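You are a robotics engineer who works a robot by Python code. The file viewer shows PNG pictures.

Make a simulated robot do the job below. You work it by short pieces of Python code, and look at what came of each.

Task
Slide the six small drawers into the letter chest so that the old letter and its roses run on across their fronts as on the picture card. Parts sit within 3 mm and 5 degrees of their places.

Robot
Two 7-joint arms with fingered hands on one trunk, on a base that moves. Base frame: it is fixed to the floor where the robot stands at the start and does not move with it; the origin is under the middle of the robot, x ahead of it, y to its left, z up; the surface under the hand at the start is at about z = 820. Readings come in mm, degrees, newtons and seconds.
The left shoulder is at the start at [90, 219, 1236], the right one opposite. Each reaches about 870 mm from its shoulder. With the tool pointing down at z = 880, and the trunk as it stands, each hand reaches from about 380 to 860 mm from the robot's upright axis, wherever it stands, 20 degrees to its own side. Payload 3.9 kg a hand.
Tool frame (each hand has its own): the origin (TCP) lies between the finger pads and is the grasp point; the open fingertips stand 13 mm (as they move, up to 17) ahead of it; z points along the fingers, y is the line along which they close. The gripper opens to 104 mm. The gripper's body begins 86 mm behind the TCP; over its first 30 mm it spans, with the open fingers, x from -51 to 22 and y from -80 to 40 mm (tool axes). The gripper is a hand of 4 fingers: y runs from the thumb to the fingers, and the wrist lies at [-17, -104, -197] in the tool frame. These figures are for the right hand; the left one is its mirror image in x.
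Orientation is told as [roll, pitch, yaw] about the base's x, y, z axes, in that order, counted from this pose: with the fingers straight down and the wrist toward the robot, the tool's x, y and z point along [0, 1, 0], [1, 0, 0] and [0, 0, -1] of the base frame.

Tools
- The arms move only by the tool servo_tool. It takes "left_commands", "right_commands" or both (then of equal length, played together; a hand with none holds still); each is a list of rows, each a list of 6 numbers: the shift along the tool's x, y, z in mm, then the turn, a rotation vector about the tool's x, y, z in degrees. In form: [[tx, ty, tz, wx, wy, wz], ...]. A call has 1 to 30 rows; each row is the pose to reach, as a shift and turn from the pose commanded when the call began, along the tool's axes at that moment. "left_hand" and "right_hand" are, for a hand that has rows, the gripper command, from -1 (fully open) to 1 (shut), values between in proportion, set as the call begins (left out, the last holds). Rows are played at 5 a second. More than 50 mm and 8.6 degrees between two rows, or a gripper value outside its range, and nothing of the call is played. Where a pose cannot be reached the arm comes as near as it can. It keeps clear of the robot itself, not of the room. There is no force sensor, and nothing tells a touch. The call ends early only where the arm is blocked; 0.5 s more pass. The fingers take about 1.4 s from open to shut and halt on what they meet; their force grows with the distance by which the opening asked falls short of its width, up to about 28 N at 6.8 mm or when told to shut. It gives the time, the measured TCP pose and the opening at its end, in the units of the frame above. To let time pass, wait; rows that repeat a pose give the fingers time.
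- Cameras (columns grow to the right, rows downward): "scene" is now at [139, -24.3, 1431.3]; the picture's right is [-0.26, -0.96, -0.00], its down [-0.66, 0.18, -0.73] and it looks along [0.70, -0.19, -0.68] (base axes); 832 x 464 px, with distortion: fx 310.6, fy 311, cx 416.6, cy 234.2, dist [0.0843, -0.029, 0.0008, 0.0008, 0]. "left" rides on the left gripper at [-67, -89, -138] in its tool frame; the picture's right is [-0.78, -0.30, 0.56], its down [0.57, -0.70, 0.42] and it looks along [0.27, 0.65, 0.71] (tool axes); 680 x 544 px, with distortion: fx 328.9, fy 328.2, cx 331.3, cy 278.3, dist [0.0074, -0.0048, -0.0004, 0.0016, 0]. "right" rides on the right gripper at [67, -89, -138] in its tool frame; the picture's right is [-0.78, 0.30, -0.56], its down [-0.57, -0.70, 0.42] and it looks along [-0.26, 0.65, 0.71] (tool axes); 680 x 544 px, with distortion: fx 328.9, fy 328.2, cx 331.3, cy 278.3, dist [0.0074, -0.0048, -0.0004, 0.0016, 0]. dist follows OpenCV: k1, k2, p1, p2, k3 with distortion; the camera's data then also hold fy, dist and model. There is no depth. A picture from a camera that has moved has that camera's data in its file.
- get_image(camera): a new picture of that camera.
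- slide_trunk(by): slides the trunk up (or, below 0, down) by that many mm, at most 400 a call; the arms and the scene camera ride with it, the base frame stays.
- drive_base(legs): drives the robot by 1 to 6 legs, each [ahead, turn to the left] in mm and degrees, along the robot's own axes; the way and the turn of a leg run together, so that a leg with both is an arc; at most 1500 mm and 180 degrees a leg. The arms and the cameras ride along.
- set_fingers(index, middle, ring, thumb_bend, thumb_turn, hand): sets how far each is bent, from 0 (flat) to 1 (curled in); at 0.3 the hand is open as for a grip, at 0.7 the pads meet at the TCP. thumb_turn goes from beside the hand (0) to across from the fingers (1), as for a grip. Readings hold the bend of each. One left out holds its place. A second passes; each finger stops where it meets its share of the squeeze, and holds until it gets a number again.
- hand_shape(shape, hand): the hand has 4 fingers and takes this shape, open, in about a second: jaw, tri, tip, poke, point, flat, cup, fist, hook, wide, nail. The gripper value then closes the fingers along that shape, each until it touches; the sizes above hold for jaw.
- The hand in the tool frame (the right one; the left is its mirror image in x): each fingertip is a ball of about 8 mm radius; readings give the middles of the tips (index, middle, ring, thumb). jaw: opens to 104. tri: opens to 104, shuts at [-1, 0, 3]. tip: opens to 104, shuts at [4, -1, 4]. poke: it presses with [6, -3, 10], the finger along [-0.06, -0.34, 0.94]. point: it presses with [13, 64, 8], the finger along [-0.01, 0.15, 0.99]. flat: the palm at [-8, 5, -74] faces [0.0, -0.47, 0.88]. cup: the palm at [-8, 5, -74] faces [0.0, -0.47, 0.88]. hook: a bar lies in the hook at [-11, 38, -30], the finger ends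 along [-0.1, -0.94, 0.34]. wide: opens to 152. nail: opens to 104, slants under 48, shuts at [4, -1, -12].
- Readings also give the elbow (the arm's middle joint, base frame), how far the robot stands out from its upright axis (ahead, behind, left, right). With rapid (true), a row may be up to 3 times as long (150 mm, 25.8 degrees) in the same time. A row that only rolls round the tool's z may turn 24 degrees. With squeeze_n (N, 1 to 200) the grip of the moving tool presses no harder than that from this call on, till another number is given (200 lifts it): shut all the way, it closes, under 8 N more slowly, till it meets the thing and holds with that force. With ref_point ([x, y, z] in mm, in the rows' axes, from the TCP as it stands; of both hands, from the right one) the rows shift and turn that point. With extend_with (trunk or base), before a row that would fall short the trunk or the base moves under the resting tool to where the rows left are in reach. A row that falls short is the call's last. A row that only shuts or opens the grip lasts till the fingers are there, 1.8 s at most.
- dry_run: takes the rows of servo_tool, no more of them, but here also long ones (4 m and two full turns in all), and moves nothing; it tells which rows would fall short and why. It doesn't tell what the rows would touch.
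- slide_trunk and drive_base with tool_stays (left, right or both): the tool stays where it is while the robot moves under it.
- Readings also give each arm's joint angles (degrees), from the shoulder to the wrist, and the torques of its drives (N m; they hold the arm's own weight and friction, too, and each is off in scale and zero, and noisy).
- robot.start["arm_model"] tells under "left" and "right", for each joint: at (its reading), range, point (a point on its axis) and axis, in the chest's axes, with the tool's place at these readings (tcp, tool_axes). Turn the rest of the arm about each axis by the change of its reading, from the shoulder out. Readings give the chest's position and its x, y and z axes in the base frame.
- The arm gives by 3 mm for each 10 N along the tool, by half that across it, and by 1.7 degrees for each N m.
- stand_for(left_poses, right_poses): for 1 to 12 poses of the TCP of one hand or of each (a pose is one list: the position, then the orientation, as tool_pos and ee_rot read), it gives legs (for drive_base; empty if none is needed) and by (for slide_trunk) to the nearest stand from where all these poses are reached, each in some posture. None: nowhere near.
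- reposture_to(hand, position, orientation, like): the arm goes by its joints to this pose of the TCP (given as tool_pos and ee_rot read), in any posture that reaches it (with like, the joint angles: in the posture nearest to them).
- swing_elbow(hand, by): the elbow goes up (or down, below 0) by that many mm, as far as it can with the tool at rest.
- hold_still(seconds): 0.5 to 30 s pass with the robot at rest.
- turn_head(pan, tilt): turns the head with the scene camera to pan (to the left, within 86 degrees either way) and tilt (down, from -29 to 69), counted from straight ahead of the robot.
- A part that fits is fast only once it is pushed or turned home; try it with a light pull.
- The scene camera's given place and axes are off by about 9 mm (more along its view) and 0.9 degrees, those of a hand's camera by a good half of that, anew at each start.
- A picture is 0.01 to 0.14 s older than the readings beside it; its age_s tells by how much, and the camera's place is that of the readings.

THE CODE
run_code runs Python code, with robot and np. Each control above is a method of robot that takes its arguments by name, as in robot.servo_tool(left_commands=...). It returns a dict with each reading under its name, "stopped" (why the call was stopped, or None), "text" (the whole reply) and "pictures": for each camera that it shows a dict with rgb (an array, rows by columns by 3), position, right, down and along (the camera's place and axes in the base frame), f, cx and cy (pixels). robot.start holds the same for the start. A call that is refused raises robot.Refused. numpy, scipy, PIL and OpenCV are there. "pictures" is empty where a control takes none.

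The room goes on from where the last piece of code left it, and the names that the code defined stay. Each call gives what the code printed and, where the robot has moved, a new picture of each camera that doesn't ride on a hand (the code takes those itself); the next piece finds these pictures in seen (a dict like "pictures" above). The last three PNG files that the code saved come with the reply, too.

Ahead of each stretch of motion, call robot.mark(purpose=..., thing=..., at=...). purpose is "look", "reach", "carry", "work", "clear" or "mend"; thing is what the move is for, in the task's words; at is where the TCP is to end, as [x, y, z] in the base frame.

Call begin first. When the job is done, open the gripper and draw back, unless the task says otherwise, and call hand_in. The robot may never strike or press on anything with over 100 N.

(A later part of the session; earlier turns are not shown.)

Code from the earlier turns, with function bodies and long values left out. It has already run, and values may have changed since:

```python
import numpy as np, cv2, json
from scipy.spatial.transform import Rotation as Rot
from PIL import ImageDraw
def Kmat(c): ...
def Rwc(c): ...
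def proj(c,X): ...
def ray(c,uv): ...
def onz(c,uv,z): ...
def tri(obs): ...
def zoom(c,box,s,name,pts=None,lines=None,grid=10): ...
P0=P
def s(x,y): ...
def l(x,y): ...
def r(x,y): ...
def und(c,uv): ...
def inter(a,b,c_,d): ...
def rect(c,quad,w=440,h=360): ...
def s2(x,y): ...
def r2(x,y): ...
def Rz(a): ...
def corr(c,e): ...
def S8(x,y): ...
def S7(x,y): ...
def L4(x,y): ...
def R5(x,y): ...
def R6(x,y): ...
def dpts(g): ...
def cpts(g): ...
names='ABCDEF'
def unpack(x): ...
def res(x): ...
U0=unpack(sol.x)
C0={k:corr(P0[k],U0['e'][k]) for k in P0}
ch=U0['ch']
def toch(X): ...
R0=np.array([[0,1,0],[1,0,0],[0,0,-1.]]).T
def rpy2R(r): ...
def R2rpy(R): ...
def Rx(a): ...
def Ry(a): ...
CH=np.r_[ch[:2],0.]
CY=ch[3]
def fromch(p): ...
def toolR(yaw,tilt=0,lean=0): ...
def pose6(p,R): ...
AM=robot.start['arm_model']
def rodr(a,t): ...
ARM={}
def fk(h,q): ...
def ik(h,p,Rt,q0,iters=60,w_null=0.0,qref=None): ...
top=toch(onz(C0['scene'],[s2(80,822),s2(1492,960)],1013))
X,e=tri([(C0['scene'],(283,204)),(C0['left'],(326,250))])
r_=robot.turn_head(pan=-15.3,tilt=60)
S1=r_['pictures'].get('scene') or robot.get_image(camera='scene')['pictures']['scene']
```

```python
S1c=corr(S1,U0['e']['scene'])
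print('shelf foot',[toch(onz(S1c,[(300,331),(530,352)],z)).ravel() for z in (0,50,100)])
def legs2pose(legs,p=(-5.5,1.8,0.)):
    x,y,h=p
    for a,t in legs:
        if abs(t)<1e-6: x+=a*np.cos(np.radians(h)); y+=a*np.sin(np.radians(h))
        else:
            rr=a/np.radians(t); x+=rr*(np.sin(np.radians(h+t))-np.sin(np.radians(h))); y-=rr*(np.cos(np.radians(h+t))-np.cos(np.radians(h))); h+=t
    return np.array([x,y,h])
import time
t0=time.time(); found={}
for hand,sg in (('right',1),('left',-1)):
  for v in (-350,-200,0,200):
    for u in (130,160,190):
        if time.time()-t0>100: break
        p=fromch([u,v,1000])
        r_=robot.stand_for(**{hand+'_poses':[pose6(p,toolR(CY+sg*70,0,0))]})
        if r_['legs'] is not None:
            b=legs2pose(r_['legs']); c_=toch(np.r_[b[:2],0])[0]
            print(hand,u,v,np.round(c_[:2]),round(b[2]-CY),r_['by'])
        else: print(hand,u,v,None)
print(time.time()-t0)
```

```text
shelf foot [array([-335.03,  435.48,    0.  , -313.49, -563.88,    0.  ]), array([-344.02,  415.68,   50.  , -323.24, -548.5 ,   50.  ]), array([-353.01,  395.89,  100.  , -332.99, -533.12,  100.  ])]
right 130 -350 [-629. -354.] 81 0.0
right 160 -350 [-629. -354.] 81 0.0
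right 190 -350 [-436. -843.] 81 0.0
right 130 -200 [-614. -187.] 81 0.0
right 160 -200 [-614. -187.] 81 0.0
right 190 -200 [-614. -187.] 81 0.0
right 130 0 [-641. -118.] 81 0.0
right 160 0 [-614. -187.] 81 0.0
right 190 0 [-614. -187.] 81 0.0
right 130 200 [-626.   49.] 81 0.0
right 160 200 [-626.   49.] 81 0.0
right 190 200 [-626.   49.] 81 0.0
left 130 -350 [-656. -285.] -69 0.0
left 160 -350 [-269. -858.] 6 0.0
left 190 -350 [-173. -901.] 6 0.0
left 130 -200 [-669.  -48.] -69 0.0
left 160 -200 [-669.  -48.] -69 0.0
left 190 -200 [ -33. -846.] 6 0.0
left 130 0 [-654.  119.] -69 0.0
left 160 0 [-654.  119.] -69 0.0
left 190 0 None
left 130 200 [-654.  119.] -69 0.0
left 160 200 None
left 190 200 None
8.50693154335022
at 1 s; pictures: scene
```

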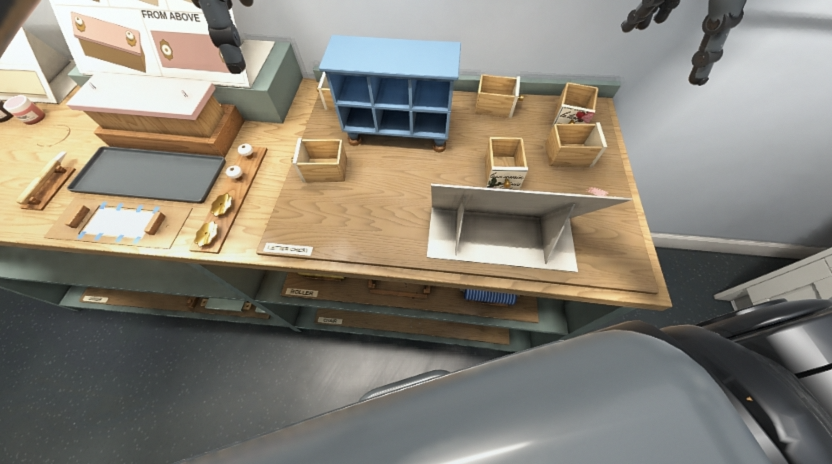

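```python
rng_=np.random.default_rng(0)
def seg_dist(a,b,c,d,n=25):
    s=np.linspace(0,1,n)[:,None]; A=a+(b-a)*s
    t=np.clip(((A-c)@(d-c))/((d-c)@(d-c)),0,1)[:,None]
    return np.linalg.norm(A-(c+t*(d-c)),axis=1).min()
cardA,cardB=np.array([-265,-111,1013.]),np.array([-265,-419,1013.])
def sols(h,p,Rt,stand,n=24):
    Rs=Rz(stand[2]); o=np.array([stand[0],stand[1],stand[3]])
    pl=Rs.T@(np.array(p,float)-o); Rl=Rs.T@Rt; out=[]
    for i in range(n):
        rg=ARM[h]['rng']; q0=rg[:,0]+(rg[:,1]-rg[:,0])*(0.15+0.7*rng_.random(7))
        q,e,pts=ik(h,pl,Rl,q0,iters=50)
        if e<0.5:
            W=pts@Rs.T+o
            out.append((q,W,min(seg_dist(W[3],W[5],cardA,cardB),seg_dist(W[1],W[3],cardA,cardB)),np.min(np.minimum(q-rg[:,0],rg[:,1]-q))))
    return out
def dch(n):
    d=U0['d'][n]; return toch(np.r_[d[:2],0])[0],d[2]-CY
t0=time.time()
for tz in (1150,):
  st=(-605,-114,0,tz)
  keys=[]
  for n,h,lean in [('D','right',30),('D','right',35),('D','right',40),('B','left',-35),('B','left',-40),('E','right',20),('F','right',20),('C','right',20),('A','left',-20)]:
    p,y=dch(n); keys.append((n,h,p+Rz(y)@[3.5,0,872],toolR(y,0,lean),lean))
  for h,lean in (('right',20),('right',38),('left',-20),('left',-38)):
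    for v,z in ((87,922),(-87,922),(0,997)):
        keys.append((f'cell{v},{z}',h,np.array([-112,v,z]),toolR(0,0,lean),lean))
  for k,h,p,Rt,lean in keys:
    o=sols(h,p,Rt,st,n=10)
    if not o: print(k,h,lean,'none'); continue
    o.sort(key=lambda a:-a[3]); b=o[0]
    print(k,h,lean,len(o),'q',np.round(b[0]),'elbow',np.round(b[1][3]),'wrist',np.round(b[1][5]),'card',round(b[2]),'margin',round(b[3]),'| card range',round(min(a[2] for a in o)),round(max(a[2] for a in o)))
print(time.time()-t0)
```

```text
D right 30 10 q [ 64.  37. -47.  49.  95. -54. -86.] elbow [-256. -436. 1085.] wrist [  94. -400. 1051.] card 74 margin 47 | card range 41 165
D right 35 10 q [ 57.  36. -37.  58.  83. -52. -84.] elbow [-271. -446. 1054.] wrist [  78. -399. 1043.] card 49 margin 56 | card range 26 146
D right 40 6 q [ 48.  18.  -5.  61.  53. -64. -93.] elbow [-285. -388.  993.] wrist [  64. -398. 1033.] card 19 margin 41 | card range 2 71
B left -35 6 q [  53.   36.  -11.   45.   78.  -70. -107.] elbow [-280.  233. 1050.] wrist [  62.  320. 1043.] card 324 margin 43 | card range 290 341
B left -40 9 q [  52.   48.  -32.   54.   99.  -57. -107.] elbow [-301.  275. 1064.] wrist [  47.  319. 1033.] card 347 margin 52 | card range 243 353
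E right 20 10 q [  88.   58. -111.   83.   56.  -55.   71.] elbow [-279. -497. 1202.] wrist [  20. -372. 1063.] card 170 margin 36 | card range 18 187
F right 20 8 q [ 57.  73. -75.  57. -36.  65.  56.] elbow [-357. -575. 1133.] wrist [ -21. -595. 1063.] card 190 margin 50 | card range 114 203
C right 20 7 q [ 101.   63. -108.  118. -127.   68. -102.] elbow [-294. -497. 1261.] wrist [-205. -232. 1063.] card 78 margin 26 | card range 3 78
A left -20 7 q [  4.  73. -10.  95. -72.  61.  88.] elbow [-493.  384. 1064.] wrist [-158.  310. 1062.] card 373 margin 49 | card range 330 373
cell87,922 right 20 8 q [ 113.   -3.  -96.   57. -101.   84. -103.] elbow [-276. -176. 1235.] wrist [-216.  138. 1113.] card 184 margin 20 | card range 44 184
cell-87,922 right 20 6 q [ 130.   24. -121.  118.   78.  -64.  112.] elbow [-287. -285. 1352.] wrist [-216.  -36. 1113.] card 134 margin 26 | card range 28 134
cell0,997 right 20 3 q [ 142.   11. -121.   81.  -68.   64. -104.] elbow [-336. -209. 1375.] wrist [-216.   51. 1188.] card 239 margin 26 | card range 150 239
cell87,922 right 38 6 q [ 117.  -18. -107.   58.   88.  -93.   82.] elbow [-316. -120. 1211.] wrist [-216.  195. 1087.] card 183 margin 5 | card range 78 209
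cell-87,922 right 38 6 q [  98.   21.  -97.  107.   62. -107.   92.] elbow [-226. -311. 1204.] wrist [-216.   21. 1087.] card 123 margin 8 | card range 37 123
cell0,997 right 38 3 q [ 114.    9.  -94.   90.   78. -104.   87.] elbow [-257. -228. 1263.] wrist [-217.  108. 1162.] card 208 margin 11 | card range 208 256
cell87,922 left -20 5 q [  97.   76.  -98.  124. -124.   75. -110.] elbow [-342.  320. 1257.] wrist [-216.   36. 1112.] card 184 margin 20 | card range 139 184
cell-87,922 left -20 4 q [ 114.   40. -113.  126.   64.  -77.  107.] elbow [-260.  155. 1303.] wrist [-216. -138. 1112.] card 111 margin 18 | card range 49 111
cell0,997 left -20 6 q [ 96.  66. -90. 137.  58. -92.  87.] elbow [-302.  284. 1250.] wrist [-216.  -51. 1187.] card 191 margin 7 | card range 100 191
cell87,922 left -38 7 q [  86.   64.  -86.  121. -133.   98. -117.] elbow [-295.  289. 1214.] wrist [-216.  -21. 1087.] card 127 margin 17 | card range 99 127
cell-87,922 left -38 9 q [ 112.   28. -111.  117.   70.  -93.   98.] elbow [-244.   99. 1280.] wrist [-216. -195. 1087.] card 89 margin 22 | card range 21 89
cell0,997 left -38 6 q [  98.   51.  -82.  112. -122.  106. -117.] elbow [-261.  221. 1249.] wrist [-216. -108. 1162.] card 157 margin 9 | card range 72 157
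6.490478038787842
at 1 s; pictures: none, as the robot has not moved
```

```python
legs=[[54,0],[56,-21.5]]
b=legs2pose(legs); print(b,toch(np.r_[b[:2],0]))
pl=np.r_[b[:2],0]+Rz(b[2])@(np.array([505.2,61.4,1240.6])-[-5.5,1.8,0])
robot.mark(purpose='reach',thing='the drawers and the letter chest',at=[float(a) for a in pl])
r_=robot.drive_base(legs=legs); print(r_['stopped'])
r_=robot.turn_head(pan=0,tilt=50)
print(r_['text']); last=r_
P1={c:robot.get_image(camera=c)['pictures'][c] for c in ('scene','left','right')}
for c in P1: print(c,{k:v for k,v in P1[c].items() if k in('position','right','down','along')})
zoom(P1['left'],(0,0,680,544),2,'a.png',grid=50); zoom(P1['right'],(0,0,680,544),2,'b.png',grid=50)
```

```text
[103.2   -8.58 -21.5 ] [[-605.98 -114.88    0.  ]]
None
time: 4.9
left_tool_pos: [601.2, -141.4, 1240.8]
left_ee_rot: [0.1, 0.0, -21.8]
left_finger_gap: 103.7
left_shape: jaw
left_bend: [0.3, 0.3, 0.3, 0.3, 0.98]
left_fingertips: [[-12.4, 59.7, 2.6], [10.6, 59.7, 3.9], [35.1, 59.4, 0.4], [0.1, -59.7, 0.6]]
left_joint angles: [74.0, 47.1, -34.8, 124.8, 64.2, -115.2, 74.7]
left_joint torques: [18.76, 2.55, 7.4, -0.35, -0.73, 0.23, 0.11]
left_elbow: [562.7, 191.3, 1229.9]
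right_tool_pos: [343.9, -569.9, 1178.9]
right_ee_rot: [0.0, 0.0, -21.8]
right_finger_gap: 103.7
right_shape: jaw
right_bend: [0.3, 0.3, 0.3, 0.3, 0.98]
right_fingertips: [[12.4, 59.0, 2.1], [-10.7, 60.2, 4.0], [-35.1, 60.6, -0.2], [0.2, -60.2, 1.2]]
right_joint angles: [-3.1, 65.6, 42.1, 130.9, 76.1, -101.4, 22.7]
right_joint torques: [6.26, 10.75, 6.72, 0.99, -0.69, 0.65, 0.13]
right_elbow: [1.3, -501.6, 1119.5]
trunk travel left (down, up): [-675.0, 265.0]
robot x, y, heading: [110.1, -8.7, -21.9]
stands out: [582.0, 242.0, 431.0, 568.0]
chest position: [110.9, -12.1, 1222.0]
chest axes: [[0.9286, -0.371, -0.0002], [0.371, 0.9286, 0.0002], [0.0001, -0.0002, 1.0]]
head pan, tilt: [-0.1, 50.0]
scene {'position': array([ 235.9,  -61. , 1420.7]), 'right': array([-0.37, -0.93, -0.  ]), 'down': array([-0.71,  0.29, -0.64]), 'along': array([ 0.6 , -0.24, -0.77])}
left {'position': array([ 493.5, -170. , 1378.5]), 'right': array([-0.56, -0.61, -0.56]), 'down': array([-0.44,  0.79, -0.42]), 'along': array([ 0.7 ,  0.  , -0.71])}
right {'position': array([ 285.7, -473.8, 1317.4]), 'right': array([-0.01, -0.83,  0.56]), 'down': array([-0.86, -0.27, -0.43]), 'along': array([ 0.5 , -0.49, -0.71])}
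at 5 s; pictures: scene, a.png, b.png
```

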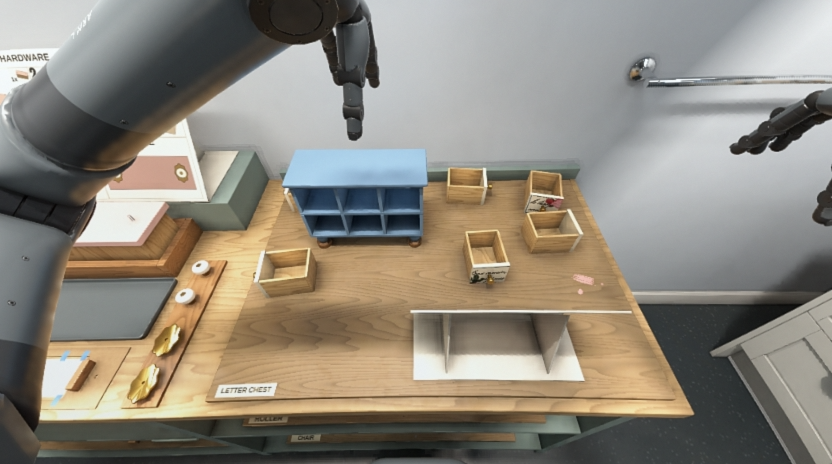

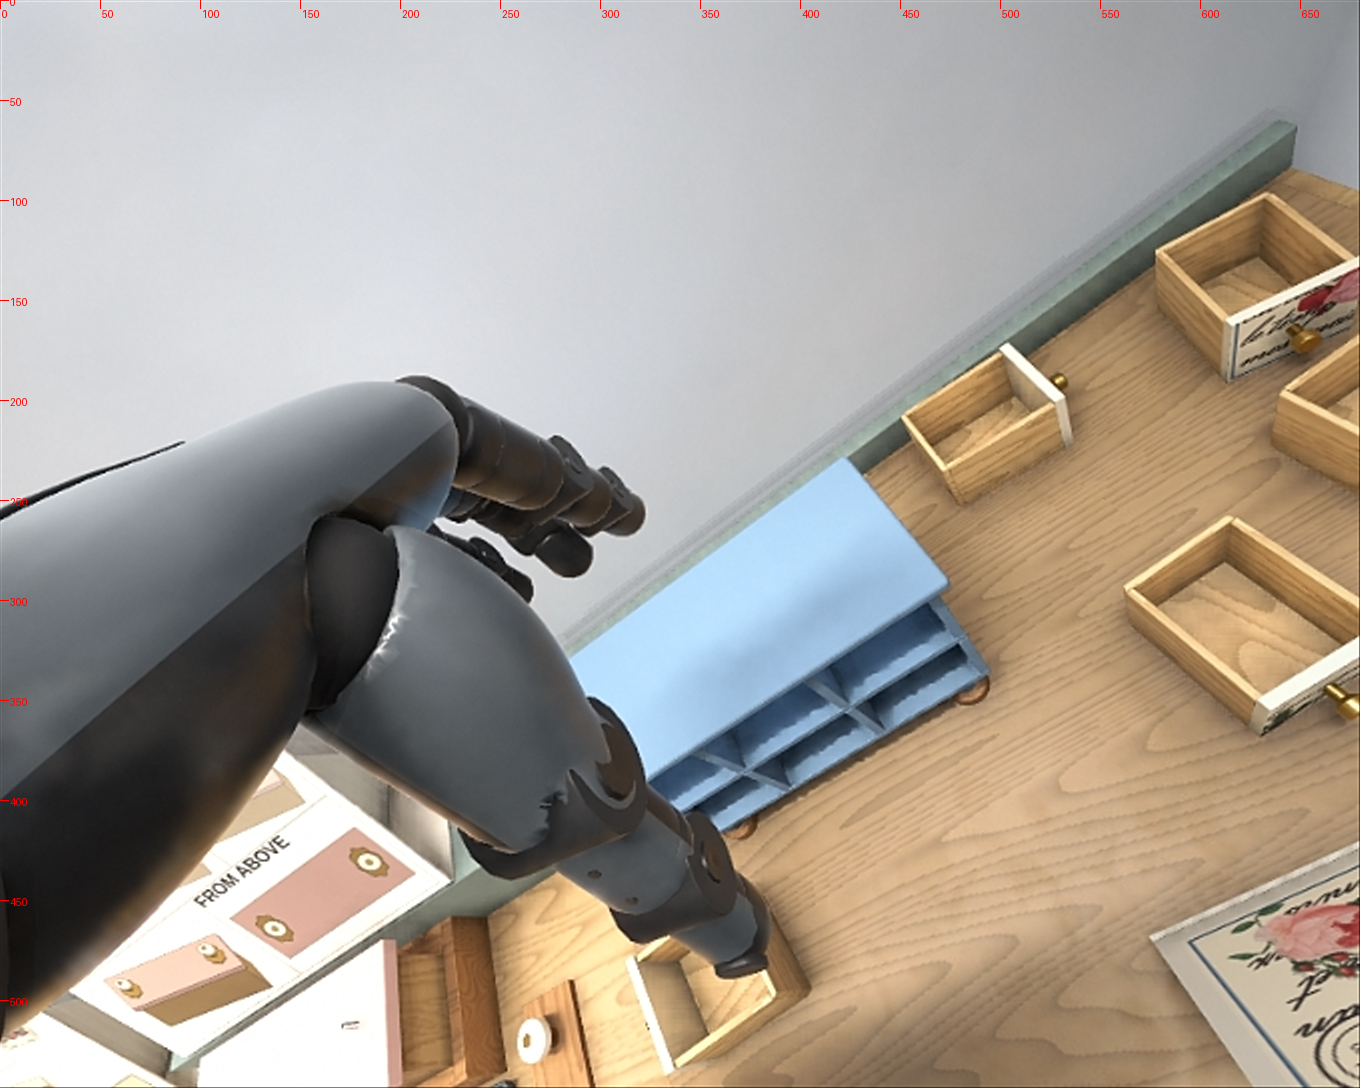

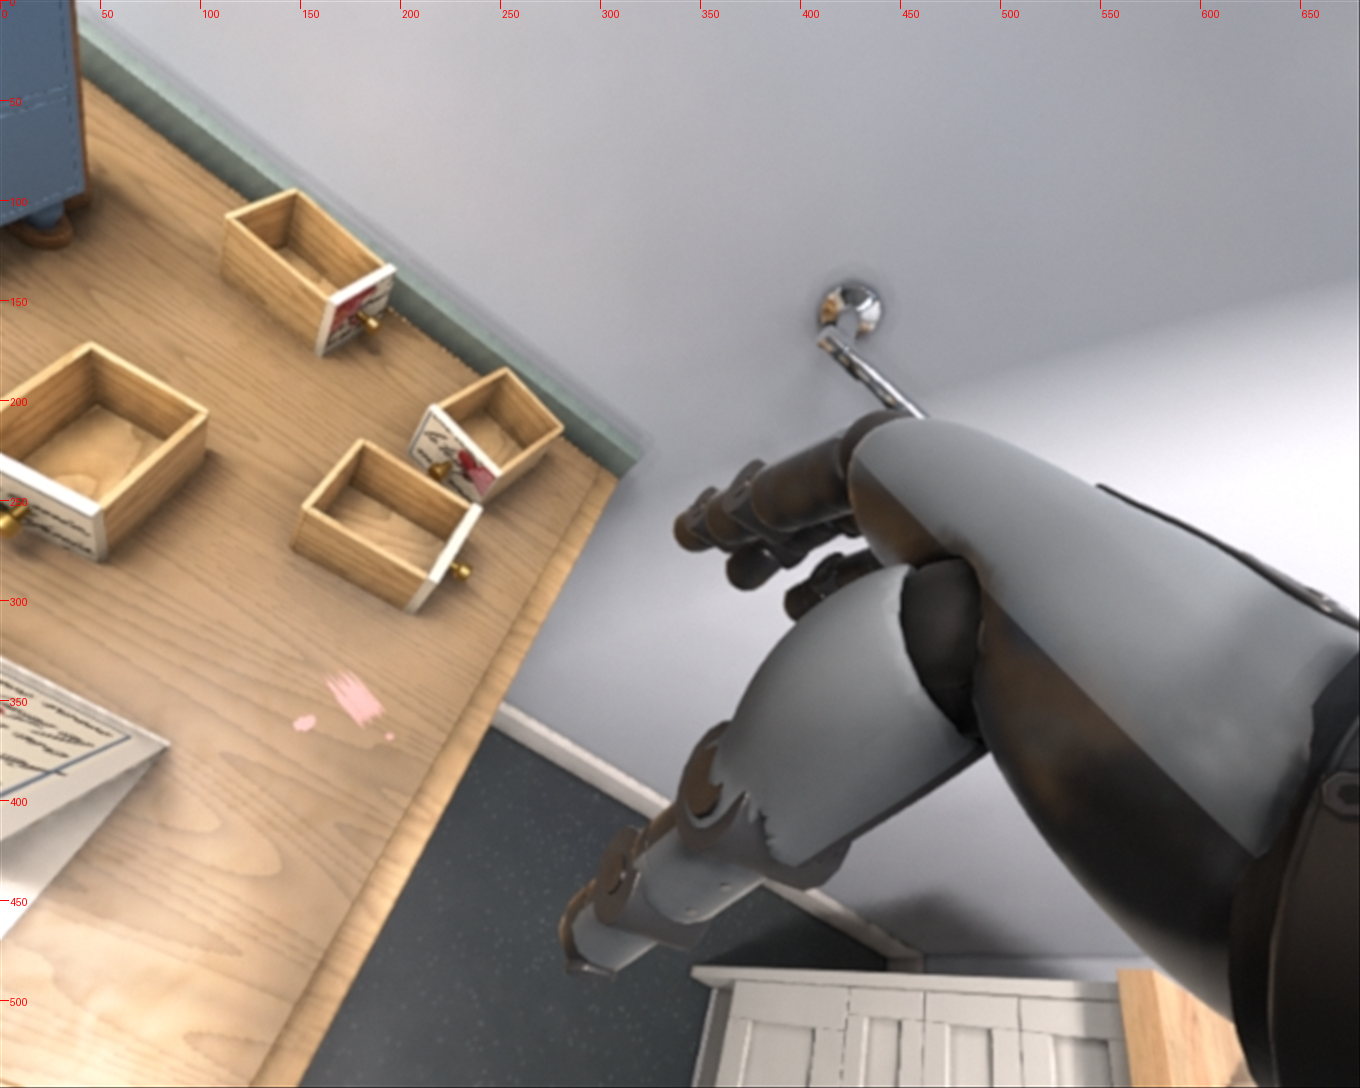

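```python
from scipy.ndimage import map_coordinates, gaussian_filter
def drawer_model(g):
    w,h,t,bw,bh,Ln,wt=g[:7]; a=w/2; b=bw/2; i=b-wt
    boxes=[((0,-a,0),(t,a,h)),((t,i,0),(Ln,b,bh)),((t,-b,0),(Ln,-i,bh)),((Ln-wt,-b,0),(Ln,b,bh)),((t,-b,0),(Ln,b,4)),((-22,-7,25),(0,7,39))]
    # (p0,p1,direction to the brighter side or None)
    E=[((0,-a,h),(0,a,h),(1,0,0)),((t,-a,h),(t,a,h),(-1,0,0)),((0,a,h),(t,a,h),(0,-1,0)),((0,-a,h),(t,-a,h),(0,1,0)),
       ((0,a,2),(0,a,h),None),((0,-a,2),(0,-a,h),None),((t,a,2),(t,a,h),None),((t,-a,2),(t,-a,h),None),((0,-a,0),(0,a,0),None),
       ((t+2,b,bh),(Ln,b,bh),(0,-1,0)),((t+2,-b,bh),(Ln,-b,bh),(0,1,0)),((Ln,-b,bh),(Ln,b,bh),(-1,0,0)),
       ((t+2,i,bh),(Ln-wt,i,bh),(0,1,0)),((t+2,-i,bh),(Ln-wt,-i,bh),(0,-1,0)),((Ln-wt,-i,bh),(Ln-wt,i,bh),(1,0,0)),
       ((Ln,b,3),(Ln,b,bh),None),((Ln,-b,3),(Ln,-b,bh),None)]
    return boxes,E
def chest_model(g):
    pw,tv,ph,ts,to,zt,tt,tw,tf,tb,dp,tbot=g   # origin: middle of the mid shelf's front edge
    cw=pw-tv; chh=ph-ts; Wd=1.5*pw-tv/2+to; z0=-ph+ts/2; zb=z0-tbot
    boxes=[((-tf,-tw/2,zt-tt),(tb,tw/2,zt)),((0,-Wd,zb),(dp,Wd,z0)),((0,-Wd,-ts/2),(dp,Wd,ts/2)),((0,Wd-to,zb),(dp,Wd,zt-tt)),((0,-Wd,zb),(dp,-Wd+to,zt-tt)),
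           ((0,pw/2-tv/2,zb),(dp,pw/2+tv/2,zt-tt)),((0,-pw/2-tv/2,zb),(dp,-pw/2+tv/2,zt-tt)),((dp-3,-Wd,zb),(dp,Wd,zt-tt))]
    E=[]
    for c_ in (-pw,0,pw):
        for zl in (z0,ts/2):
            l_,r__=c_+cw/2,c_-cw/2
            E+=[((0,l_,zl+8),(0,l_,zl+chh-3),(0,1,0)),((0,r__,zl+8),(0,r__,zl+chh-3),(0,-1,0)),((0,l_-3,zl),(0,r__+3,zl),(0,0,1))]
        E+=[((0,l_-3,-ts/2),(0,r__+3,-ts/2),(0,0,1))]
    E+=[((0,Wd,zb),(0,Wd,zt-tt),None),((0,-Wd,zb),(0,-Wd,zt-tt),None),((0,-Wd,zb),(0,Wd,zb),None),
        ((-tf,-tw/2,zt),(-tf,tw/2,zt),(1,0,0)),((tb,-tw/2,zt),(tb,tw/2,zt),None),((-tf,tw/2,zt),(tb,tw/2,zt),None),((-tf,-tw/2,zt),(tb,-tw/2,zt),None),
        ((-tf,-tw/2,zt-tt),(-tf,tw/2,zt-tt),(0,0,1))]
    return boxes,E
def occluded(o,X,objs):
    occ=np.zeros(len(X),bool)
    for Rm,t,boxes,_ in objs:
        ol=(o-t)@Rm; Xl=(X-t)@Rm; d=Xl-ol; d=np.where(np.abs(d)<1e-9,1e-9,d); n=np.linalg.norm(d,axis=1)
        for lo,hi in boxes:
            lo=np.array(lo)+0.15; hi=np.array(hi)-0.15
            t1=(lo-ol)/d; t2=(hi-ol)/d
            tn=np.minimum(t1,t2).max(1); tf_=np.maximum(t1,t2).min(1)
            occ|=(tn<tf_)&(tn>0)&(tn<1)
    return occ
def handmask(c):
    im=c['rgb'].astype(int); mx=im.max(2); mn=im.min(2)
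    m=((mx-mn<0.28*mx+4)&(mx<150)).astype(np.uint8)
    m=cv2.morphologyEx(m,cv2.MORPH_OPEN,np.ones((9,9),np.uint8))
    return cv2.dilate(m,np.ones((9,9),np.uint8))>0
def samples(c,ob,objs,step=5,mask=None):
    Rm,t,_,E=ob; out=[]; Hh,Ww=c['rgb'].shape[:2]
    for k,(a,b,pol) in enumerate(E):
        a=np.array(a,float); b=np.array(b,float); A=Rm@a+t; B=Rm@b+t
        if min((A-c['position'])@c['along'],(B-c['position'])@c['along'])<25: continue
        if max(np.degrees(np.arccos(((Z-c['position'])@c['along'])/np.linalg.norm(Z-c['position']))) for Z in (A,B))>68: continue
        pa,pb=proj(c,[A,B]); Lp=np.linalg.norm(pa-pb); n=int(min((Lp-4)/step,40))
        if n<1: continue
        s_=(np.arange(n)+.5)/n; s_=(2+s_*(Lp-4))/Lp
        X=A+(B-A)*s_[:,None]; uv=proj(c,X); tn=proj(c,X+(B-A)*1e-3)-uv; tn/=np.linalg.norm(tn,axis=1)[:,None]; nr=np.c_[-tn[:,1],tn[:,0]]
        ok=~occluded(c['position'],X,objs)&(uv[:,0]>5)&(uv[:,0]<Ww-6)&(uv[:,1]>5)&(uv[:,1]<Hh-6)
        sg=np.zeros(n)
        if pol is not None: sg=np.sign(((proj(c,X+Rm@np.array(pol,float)*.5)-uv)*nr).sum(1))
        for j in np.nonzero(ok)[0]:
            if mask is not None and mask[int(uv[j,1]),int(uv[j,0])]: continue
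            out.append((k,s_[j],uv[j],nr[j],sg[j]))
    return out
def measure(c,smp,win,thr=4):
    if not smp: return []
    if 'f32' not in c: c['f32']=c['rgb'].astype(np.float32)
    uv=np.array([s_[2] for s_ in smp]); nr=np.array([s_[3] for s_ in smp]); sg=np.array([s_[4] for s_ in smp]); tn=np.c_[nr[:,1],-nr[:,0]]
    o=np.arange(-win-1,win+1.01,0.25); prof=0
    for tt in (-2,-1,0,1,2):
        Q=(uv[:,None,:]+o[None,:,None]*nr[:,None,:]+tt*tn[:,None,:]).astype(np.float32)
        prof=prof+cv2.remap(c['f32'],Q[...,0],Q[...,1],cv2.INTER_CUBIC,borderMode=cv2.BORDER_REPLICATE)/5
    g=(prof[:,4:]-prof[:,:-4]); oo=o[2:-2]; mag=np.linalg.norm(g,axis=2)/1.73; lum=g.mean(2)
    mag=np.where((sg[:,None]!=0)&(lum*sg[:,None]<0),0,mag)
    out=[]
    for j in range(len(smp)):
        m=mag[j]; pk=np.nonzero((m[1:-1]>=m[:-2])&(m[1:-1]>m[2:])&(m[1:-1]>thr))[0]+1
        if len(pk)==0: continue
        i=pk[np.argmax(m[pk]*np.exp(-0.5*(oo[pk]/(0.7*win))**2))]
        den=m[i-1]-2*m[i]+m[i+1]; d=oo[i]+(0.25*0.5*(m[i-1]-m[i+1])/den if den<0 else 0)
        out.append((smp[j][0],smp[j][1],*(uv[j]+d*nr[j]),*nr[j],min(1,m[i]/12)))
    return np.array(out)
def edge_res(c,ob,M):
    Rm,t,_,E=ob; A=np.array([e[0] for e in E],float); B=np.array([e[1] for e in E],float); k=M[:,0].astype(int)
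    X=(A[k]+(B[k]-A[k])*M[:,1:2])@Rm.T+t
    return ((proj(c,X)-M[:,2:4])*M[:,4:6]).sum(1)
def overlay(c,objs,box,s,name,which=None,mask=None):
    im=zoom(c,box,s,None,grid=20); d=ImageDraw.Draw(im)
    for ob in (which or objs):
        for k,s_,uv,nr,sg in samples(c,ob,objs,step=2.5,mask=mask):
            u,v=(uv[0]-box[0])*s,(uv[1]-box[1])*s; d.ellipse([u-1,v-1,u+1,v+1],fill=(255,0,255))
    if name: im.save(name)
    return im
G=dict(dg=np.array([78,64.5,7,75,61,101,4.]),cg=np.array([87,6,75.,6,6,89,7,280,6.5,108,110,6]),ch=U0['ch'].copy(),zt=np.array([U0['zt']]))
for n in names: G['d'+n]=U0['d'][n].copy()
for k in U0['e']: G['e_'+k]=U0['e'][k].copy()
def world(G,present=names):
    o={'ch':(Rz(G['ch'][3]),G['ch'][:3],*chest_model(G['cg']))}
    dm=drawer_model(G['dg'])
    for n in present: o[n]=(Rz(G['d'+n][2]),np.r_[G['d'+n][:2],G['zt'][0]],*dm)
    return o
Wd_=world(G)
overlay(corr(P1['scene'],G['e_scene']),list(Wd_.values()),(240,130,600,310),5,'a.png')
overlay(corr(P1['left'],G['e_left']),list(Wd_.values()),(280,80,680,544),3,'b.png')
overlay(corr(P1['right'],G['e_right']),list(Wd_.values()),(0,60,320,330),5,'c.png')
```

```text
at 5 s; pictures: a.png, b.png, c.png
```

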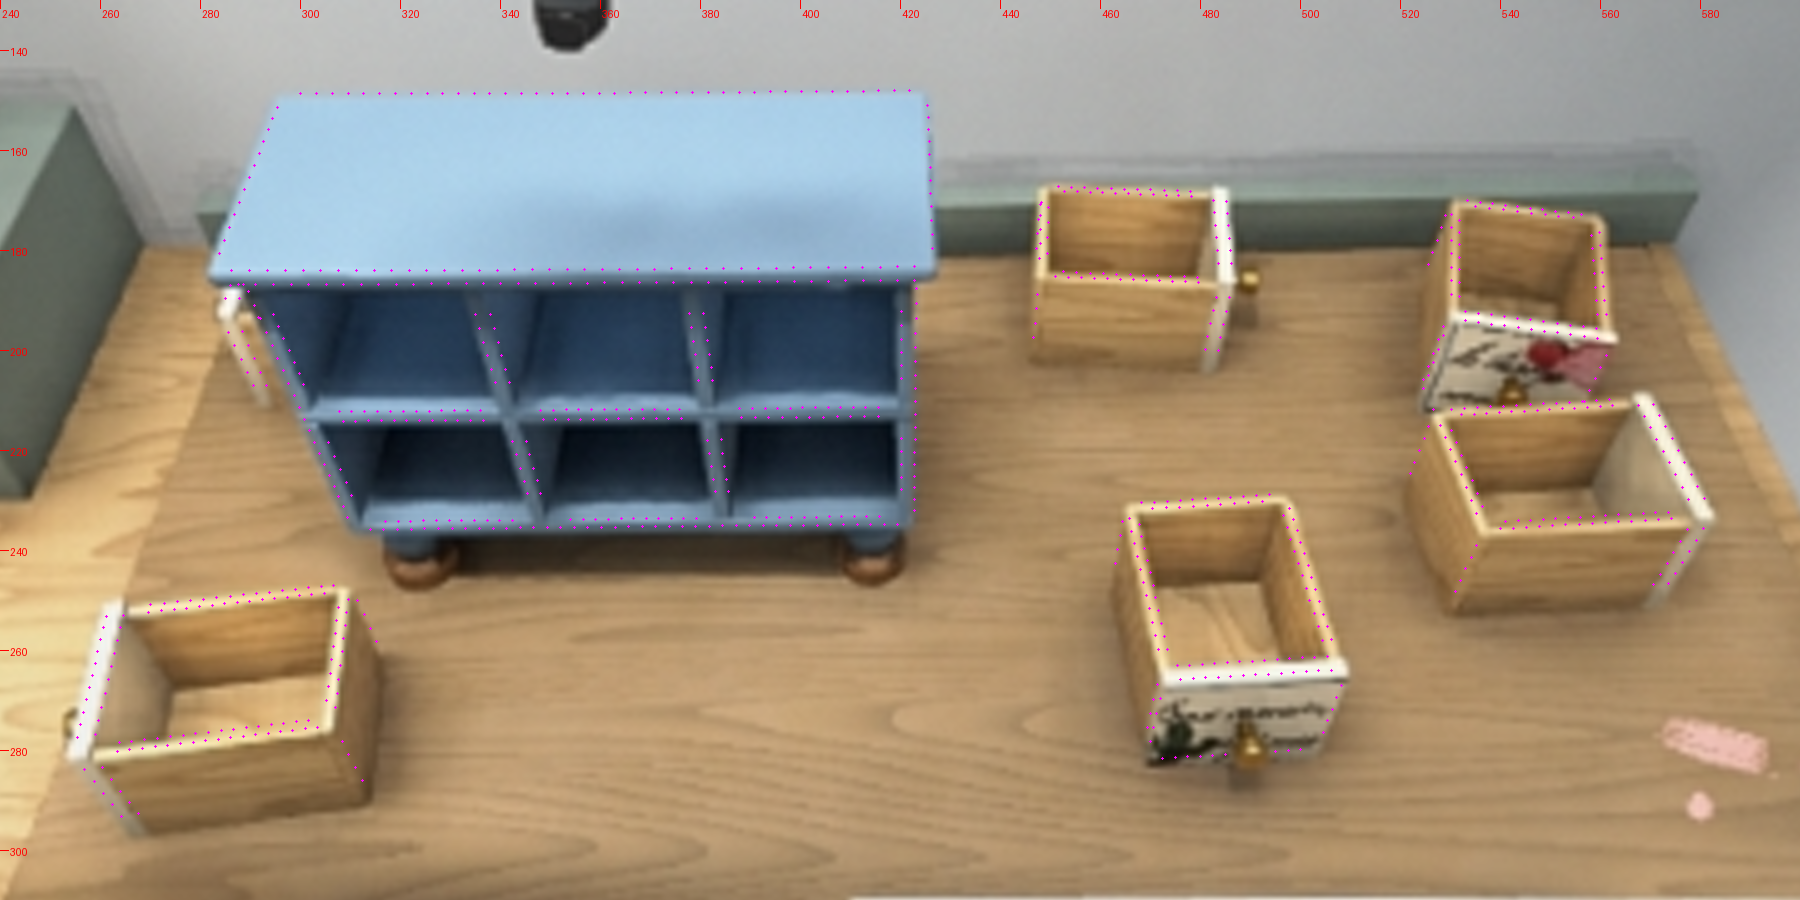

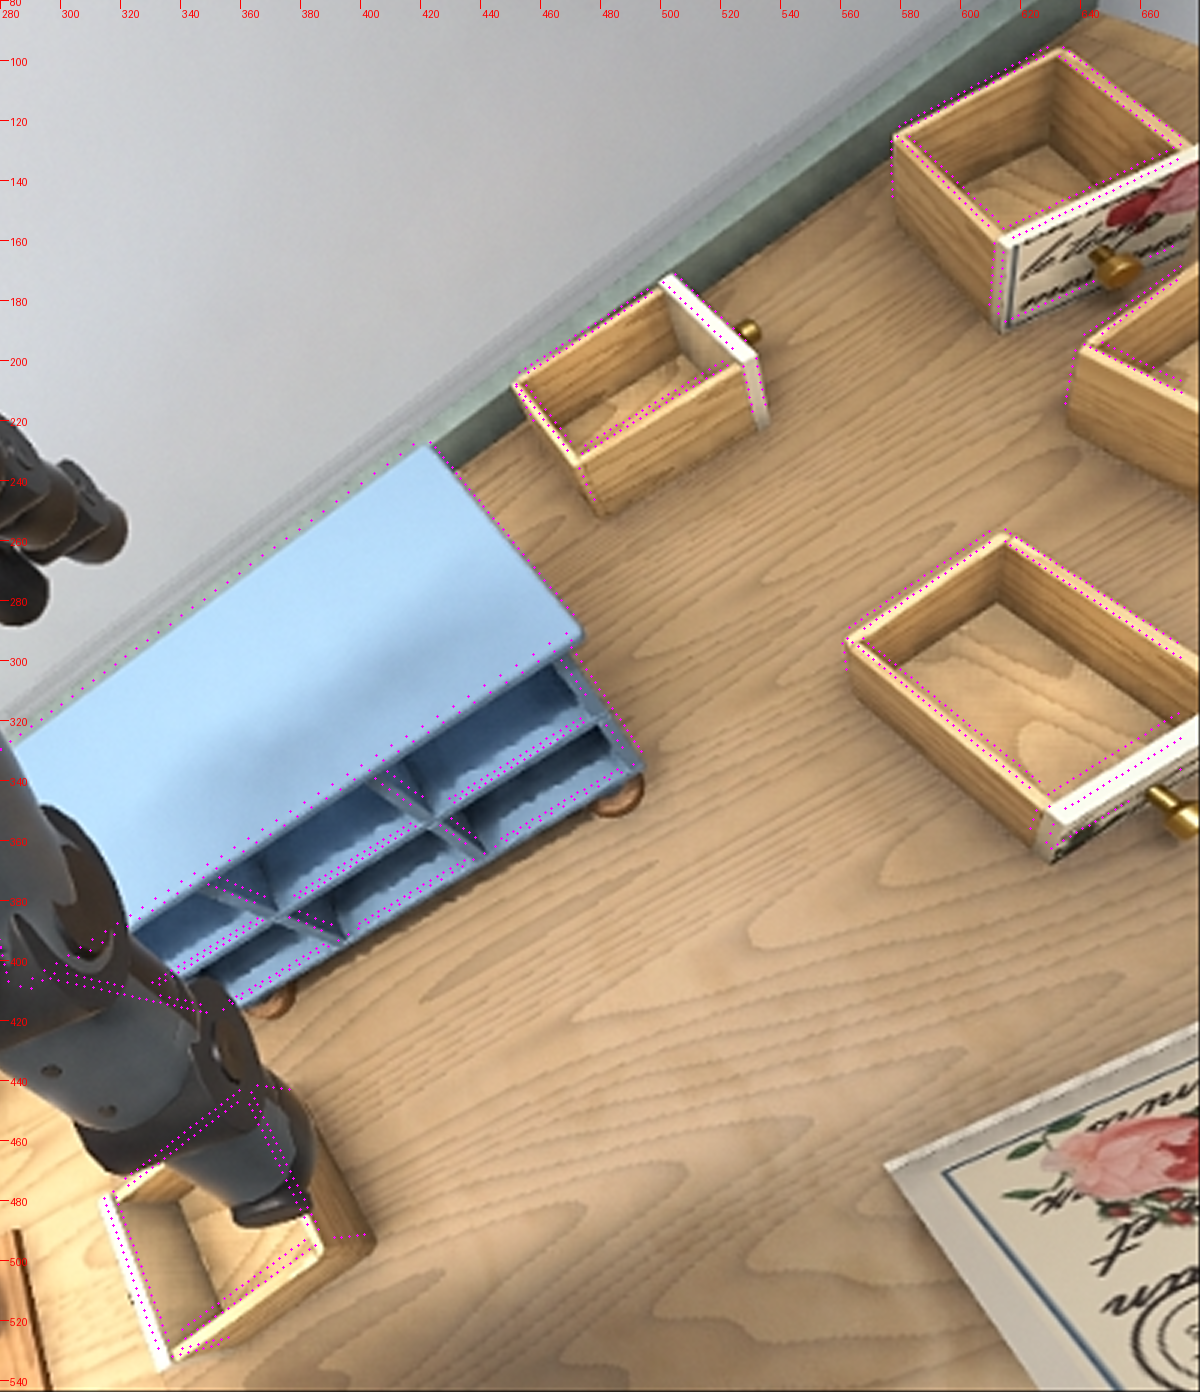

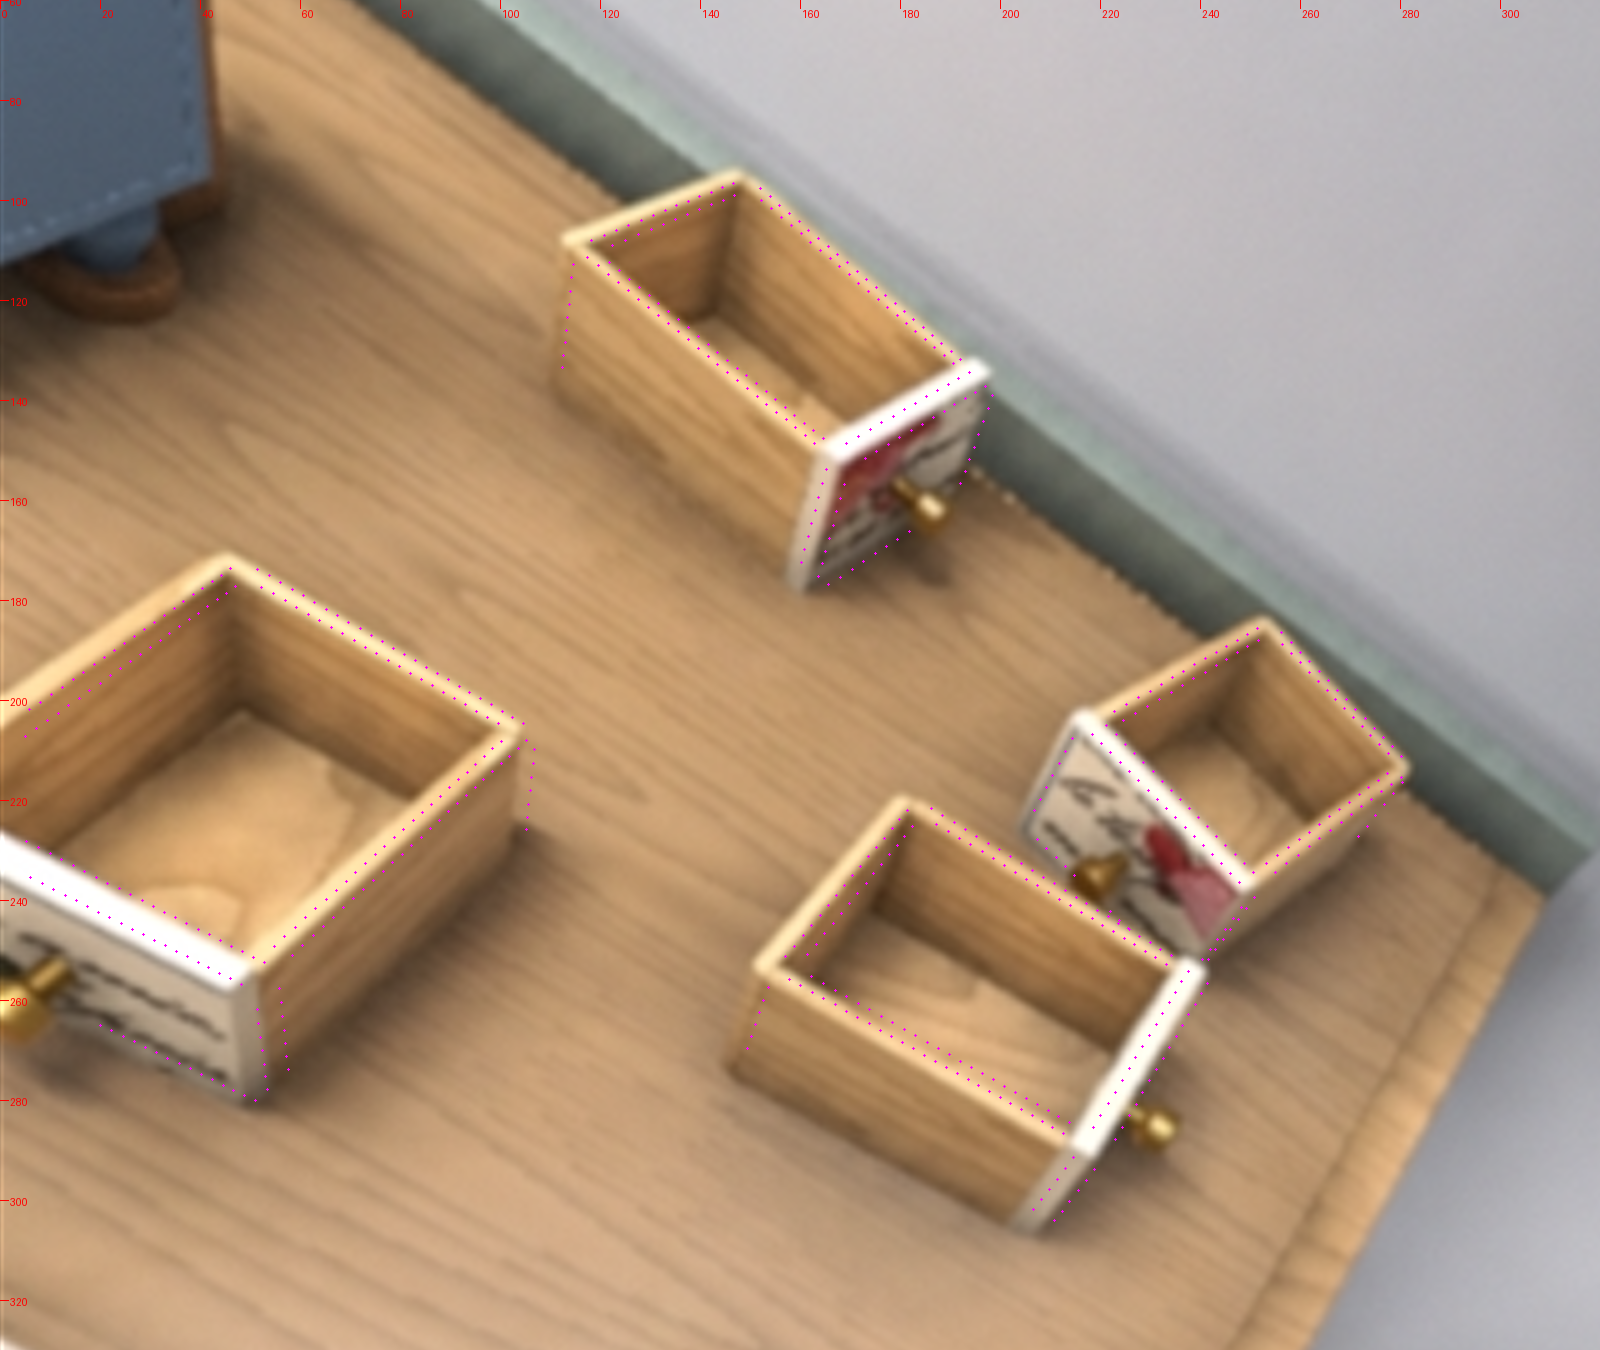

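```python
VIEWS=[]
def addview(c,cam,present,stage=1,chest=True,w=1.0,extra=None):
    v=dict(c=c,cam=cam,present=list(present),stage=stage,id=f'n{len(VIEWS)}',mask=handmask(c),chest=chest,w=w,extra=extra or [])
    G[v['id']]=np.zeros(6); PRI[v['id']]=(np.zeros(6),np.array([.6,.6,.6,.08,.08,.08])); VIEWS.append(v); return v
PRI={'e_scene':(np.zeros(6),np.array([5,5,8,.55,.55,.55])),'e_left':(np.zeros(6),np.array([3,3,4,.35,.35,.35])),'e_right':(np.zeros(6),np.array([3,3,4,.35,.35,.35])),
     'odo':(np.zeros(3),np.array([1.5,1.5,.15])),'dg':(G['dg'].copy(),np.ones(7)*3),'cg':(G['cg'].copy(),np.ones(12)*3),'zt':(np.array([820.]),np.array([6.]))}
G['odo']=np.zeros(3)
def vcam(G,v):
    c=corr(v['c'],G['e_'+v['cam']]+G[v['id']])
    if v['stage']==0:
        Q=Rz(G['odo'][2]); c['position']=Q@c['position']+np.r_[G['odo'][:2],0]
        for k in('right','down','along'): c[k]=Q@c[k]
    return c
def vkeys(v): return ['e_'+v['cam'],v['id'],'dg','cg','ch','zt']+['d'+n for n in v['present']]+(['odo'] if v['stage']==0 else [])
def vmeasure(G,v,win):
    c=vcam(G,v); v['c'].setdefault('f32',v['c']['rgb'].astype(np.float32)); c['f32']=v['c']['f32']
    Wo=world(G,v['present']); objs=list(Wo.values())+v['extra']; v['M']={}
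    for k,ob in Wo.items():
        if k=='ch' and not v['chest']: continue
        M=measure(c,samples(c,ob,objs,mask=v['mask']),win)
        if len(M)>3: v['M'][k]=M
def vres(G,v):
    c=vcam(G,v); Wo=world(G,v['present'])
    return np.concatenate([edge_res(c,Wo[k],M) for k,M in v['M'].items()]+[np.zeros(0)])
def bundle(wins=(4,3,2,2),views=None,fixed=(),verbose=True,sig=0.8):
    views=views or VIEWS
    keys=sorted(set(k for v in views for k in vkeys(v))-set(fixed)); idx={}; n=0
    for k in keys: idx[k]=np.arange(n,n+len(G[k])); n+=len(G[k])
    for win in wins:
        Hs=np.eye(n)*1e-4; gs=np.zeros(n); st=[]
        for v in views:
            vmeasure(G,v,win); r0=vres(G,v)
            if len(r0)==0: st.append((0,0)); continue
            wq=np.concatenate([M[:,6] for M in v['M'].values()]); cols=[]; J=[]
            for k in vkeys(v):
                if k in fixed: continue
                if k[0]=='d' and len(k)==2 and k!='dg' and k[1] not in v['M']: continue
                for i in range(len(G[k])):
                    G[k][i]+=1e-3; J.append((vres(G,v)-r0)/1e-3); G[k][i]-=1e-3; cols.append(idx[k][i])
            J=np.array(J).T; w=v['w']*wq/(1+(r0/(0.3*win))**2)/sig**2/3
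            Hs[np.ix_(cols,cols)]+=J.T@(J*w[:,None]); gs[cols]+=J.T@(w*r0); st.append((len(r0),round(float(np.median(np.abs(r0))),2)))
        for k in keys:
            if k in PRI:
                m,s_=PRI[k]; Hs[idx[k],idx[k]]+=1/s_**2; gs[idx[k]]+=(G[k]-m)/s_**2
        dx=-np.linalg.solve(Hs,gs)
        for k in keys: G[k]+=dx[idx[k]]
    sd=np.sqrt(np.diag(np.linalg.inv(Hs)))
    if verbose:
        print(st)
        for k in keys:
            if k[0]!='n' or verbose>1: print(k,G[k],'+-',sd[idx[k]])
for k in P0: addview(P0[k],k,names,0)
addview(S1,'scene',names,0)
for k in P1: addview(P1[k],k,names,1)
t0=time.time(); bundle((5,4,3,3,2,2,2),verbose=2); print(time.time()-t0)
def show(v,box,s,name):
    return overlay(vcam(G,v),list(world(G,v['present']).values()),box,s,name,mask=v['mask'])
show(VIEWS[1],(360,40,680,370),4,'a.png'); show(VIEWS[5],(280,80,680,544),3,'b.png'); show(VIEWS[2],(0,0,400,420),3,'c.png')
```

```text
[(382, 0.15), (494, 0.1), (596, 0.14), (438, 0.12), (433, 0.13), (585, 0.12), (329, 0.17)]
cg [ 85.76   6.99  74.81   0.17   6.87  90.12   4.85 279.35   6.51 108.3  110.     0.46] +- [0.49 0.37 0.71 0.47 0.35 0.74 0.33 1.49 0.51 0.8  3.   0.62]
ch [ 706.28 -122.05  938.95  -21.49] +- [3.01 2.33 2.94 0.21]
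dA [ 698.67  112.46 -104.42] +- [3.23 2.9  0.44]
dB [ 942.31   22.76 -110.44] +- [4.72 3.43 2.78]
dC [ 511.74 -340.16  -17.86] +- [2.39 2.08 0.29]
dD [ 765.23 -472.75   63.52] +- [3.44 2.74 0.44]
dE [ 641.89 -570.61  -35.09] +- [3.04 2.89 0.43]
dF [ 548.84 -582.97   71.82] +- [2.73 2.79 0.44]
dg [ 77.22  62.36   8.35  77.62  58.28 102.38   5.03] +- [0.71 0.92 0.24 0.47 0.95 0.59 0.15]
e_left [0.91 2.87 6.99 0.08 0.26 0.44] +- [2.1  1.91 2.31 0.15 0.14 0.15]
e_right [-0.21 -4.04 -1.22 -0.02 -0.1   0.14] +- [2.06 1.98 2.34 0.15 0.14 0.16]
e_scene [  6.4   -5.59 -11.98  -0.6   -0.48   0.3 ] +- [2.34 2.08 2.39 0.13 0.15 0.16]
n0 [-0.02 -0.02 -0.13  0.   -0.01 -0.  ] +- [0.56 0.56 0.55 0.06 0.06 0.06]
n1 [ 0.02  0.23  0.15 -0.02  0.02  0.01] +- [0.55 0.54 0.53 0.07 0.07 0.07]
n2 [ 0.13 -0.21 -0.49  0.03 -0.01  0.05] +- [0.55 0.55 0.54 0.07 0.07 0.07]
n3 [ 0.14 -0.02  0.18 -0.02  0.02  0.  ] +- [0.56 0.56 0.54 0.06 0.06 0.06]
n4 [-0.03 -0.03 -0.12  0.   -0.02  0.01] +- [0.56 0.55 0.54 0.06 0.06 0.06]
n5 [ 0.01 -0.12  0.01  0.03 -0.01  0.01] +- [0.55 0.54 0.53 0.07 0.07 0.07]
n6 [-0.14  0.05  0.46 -0.03  0.01 -0.05] +- [0.56 0.55 0.54 0.07 0.07 0.07]
odo [-1.32  1.11 -0.01] +- [0.87 1.01 0.07]
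zt [822.49] +- [3.38]
23.844688892364502
at 5 s; pictures: a.png, b.png, c.png
```

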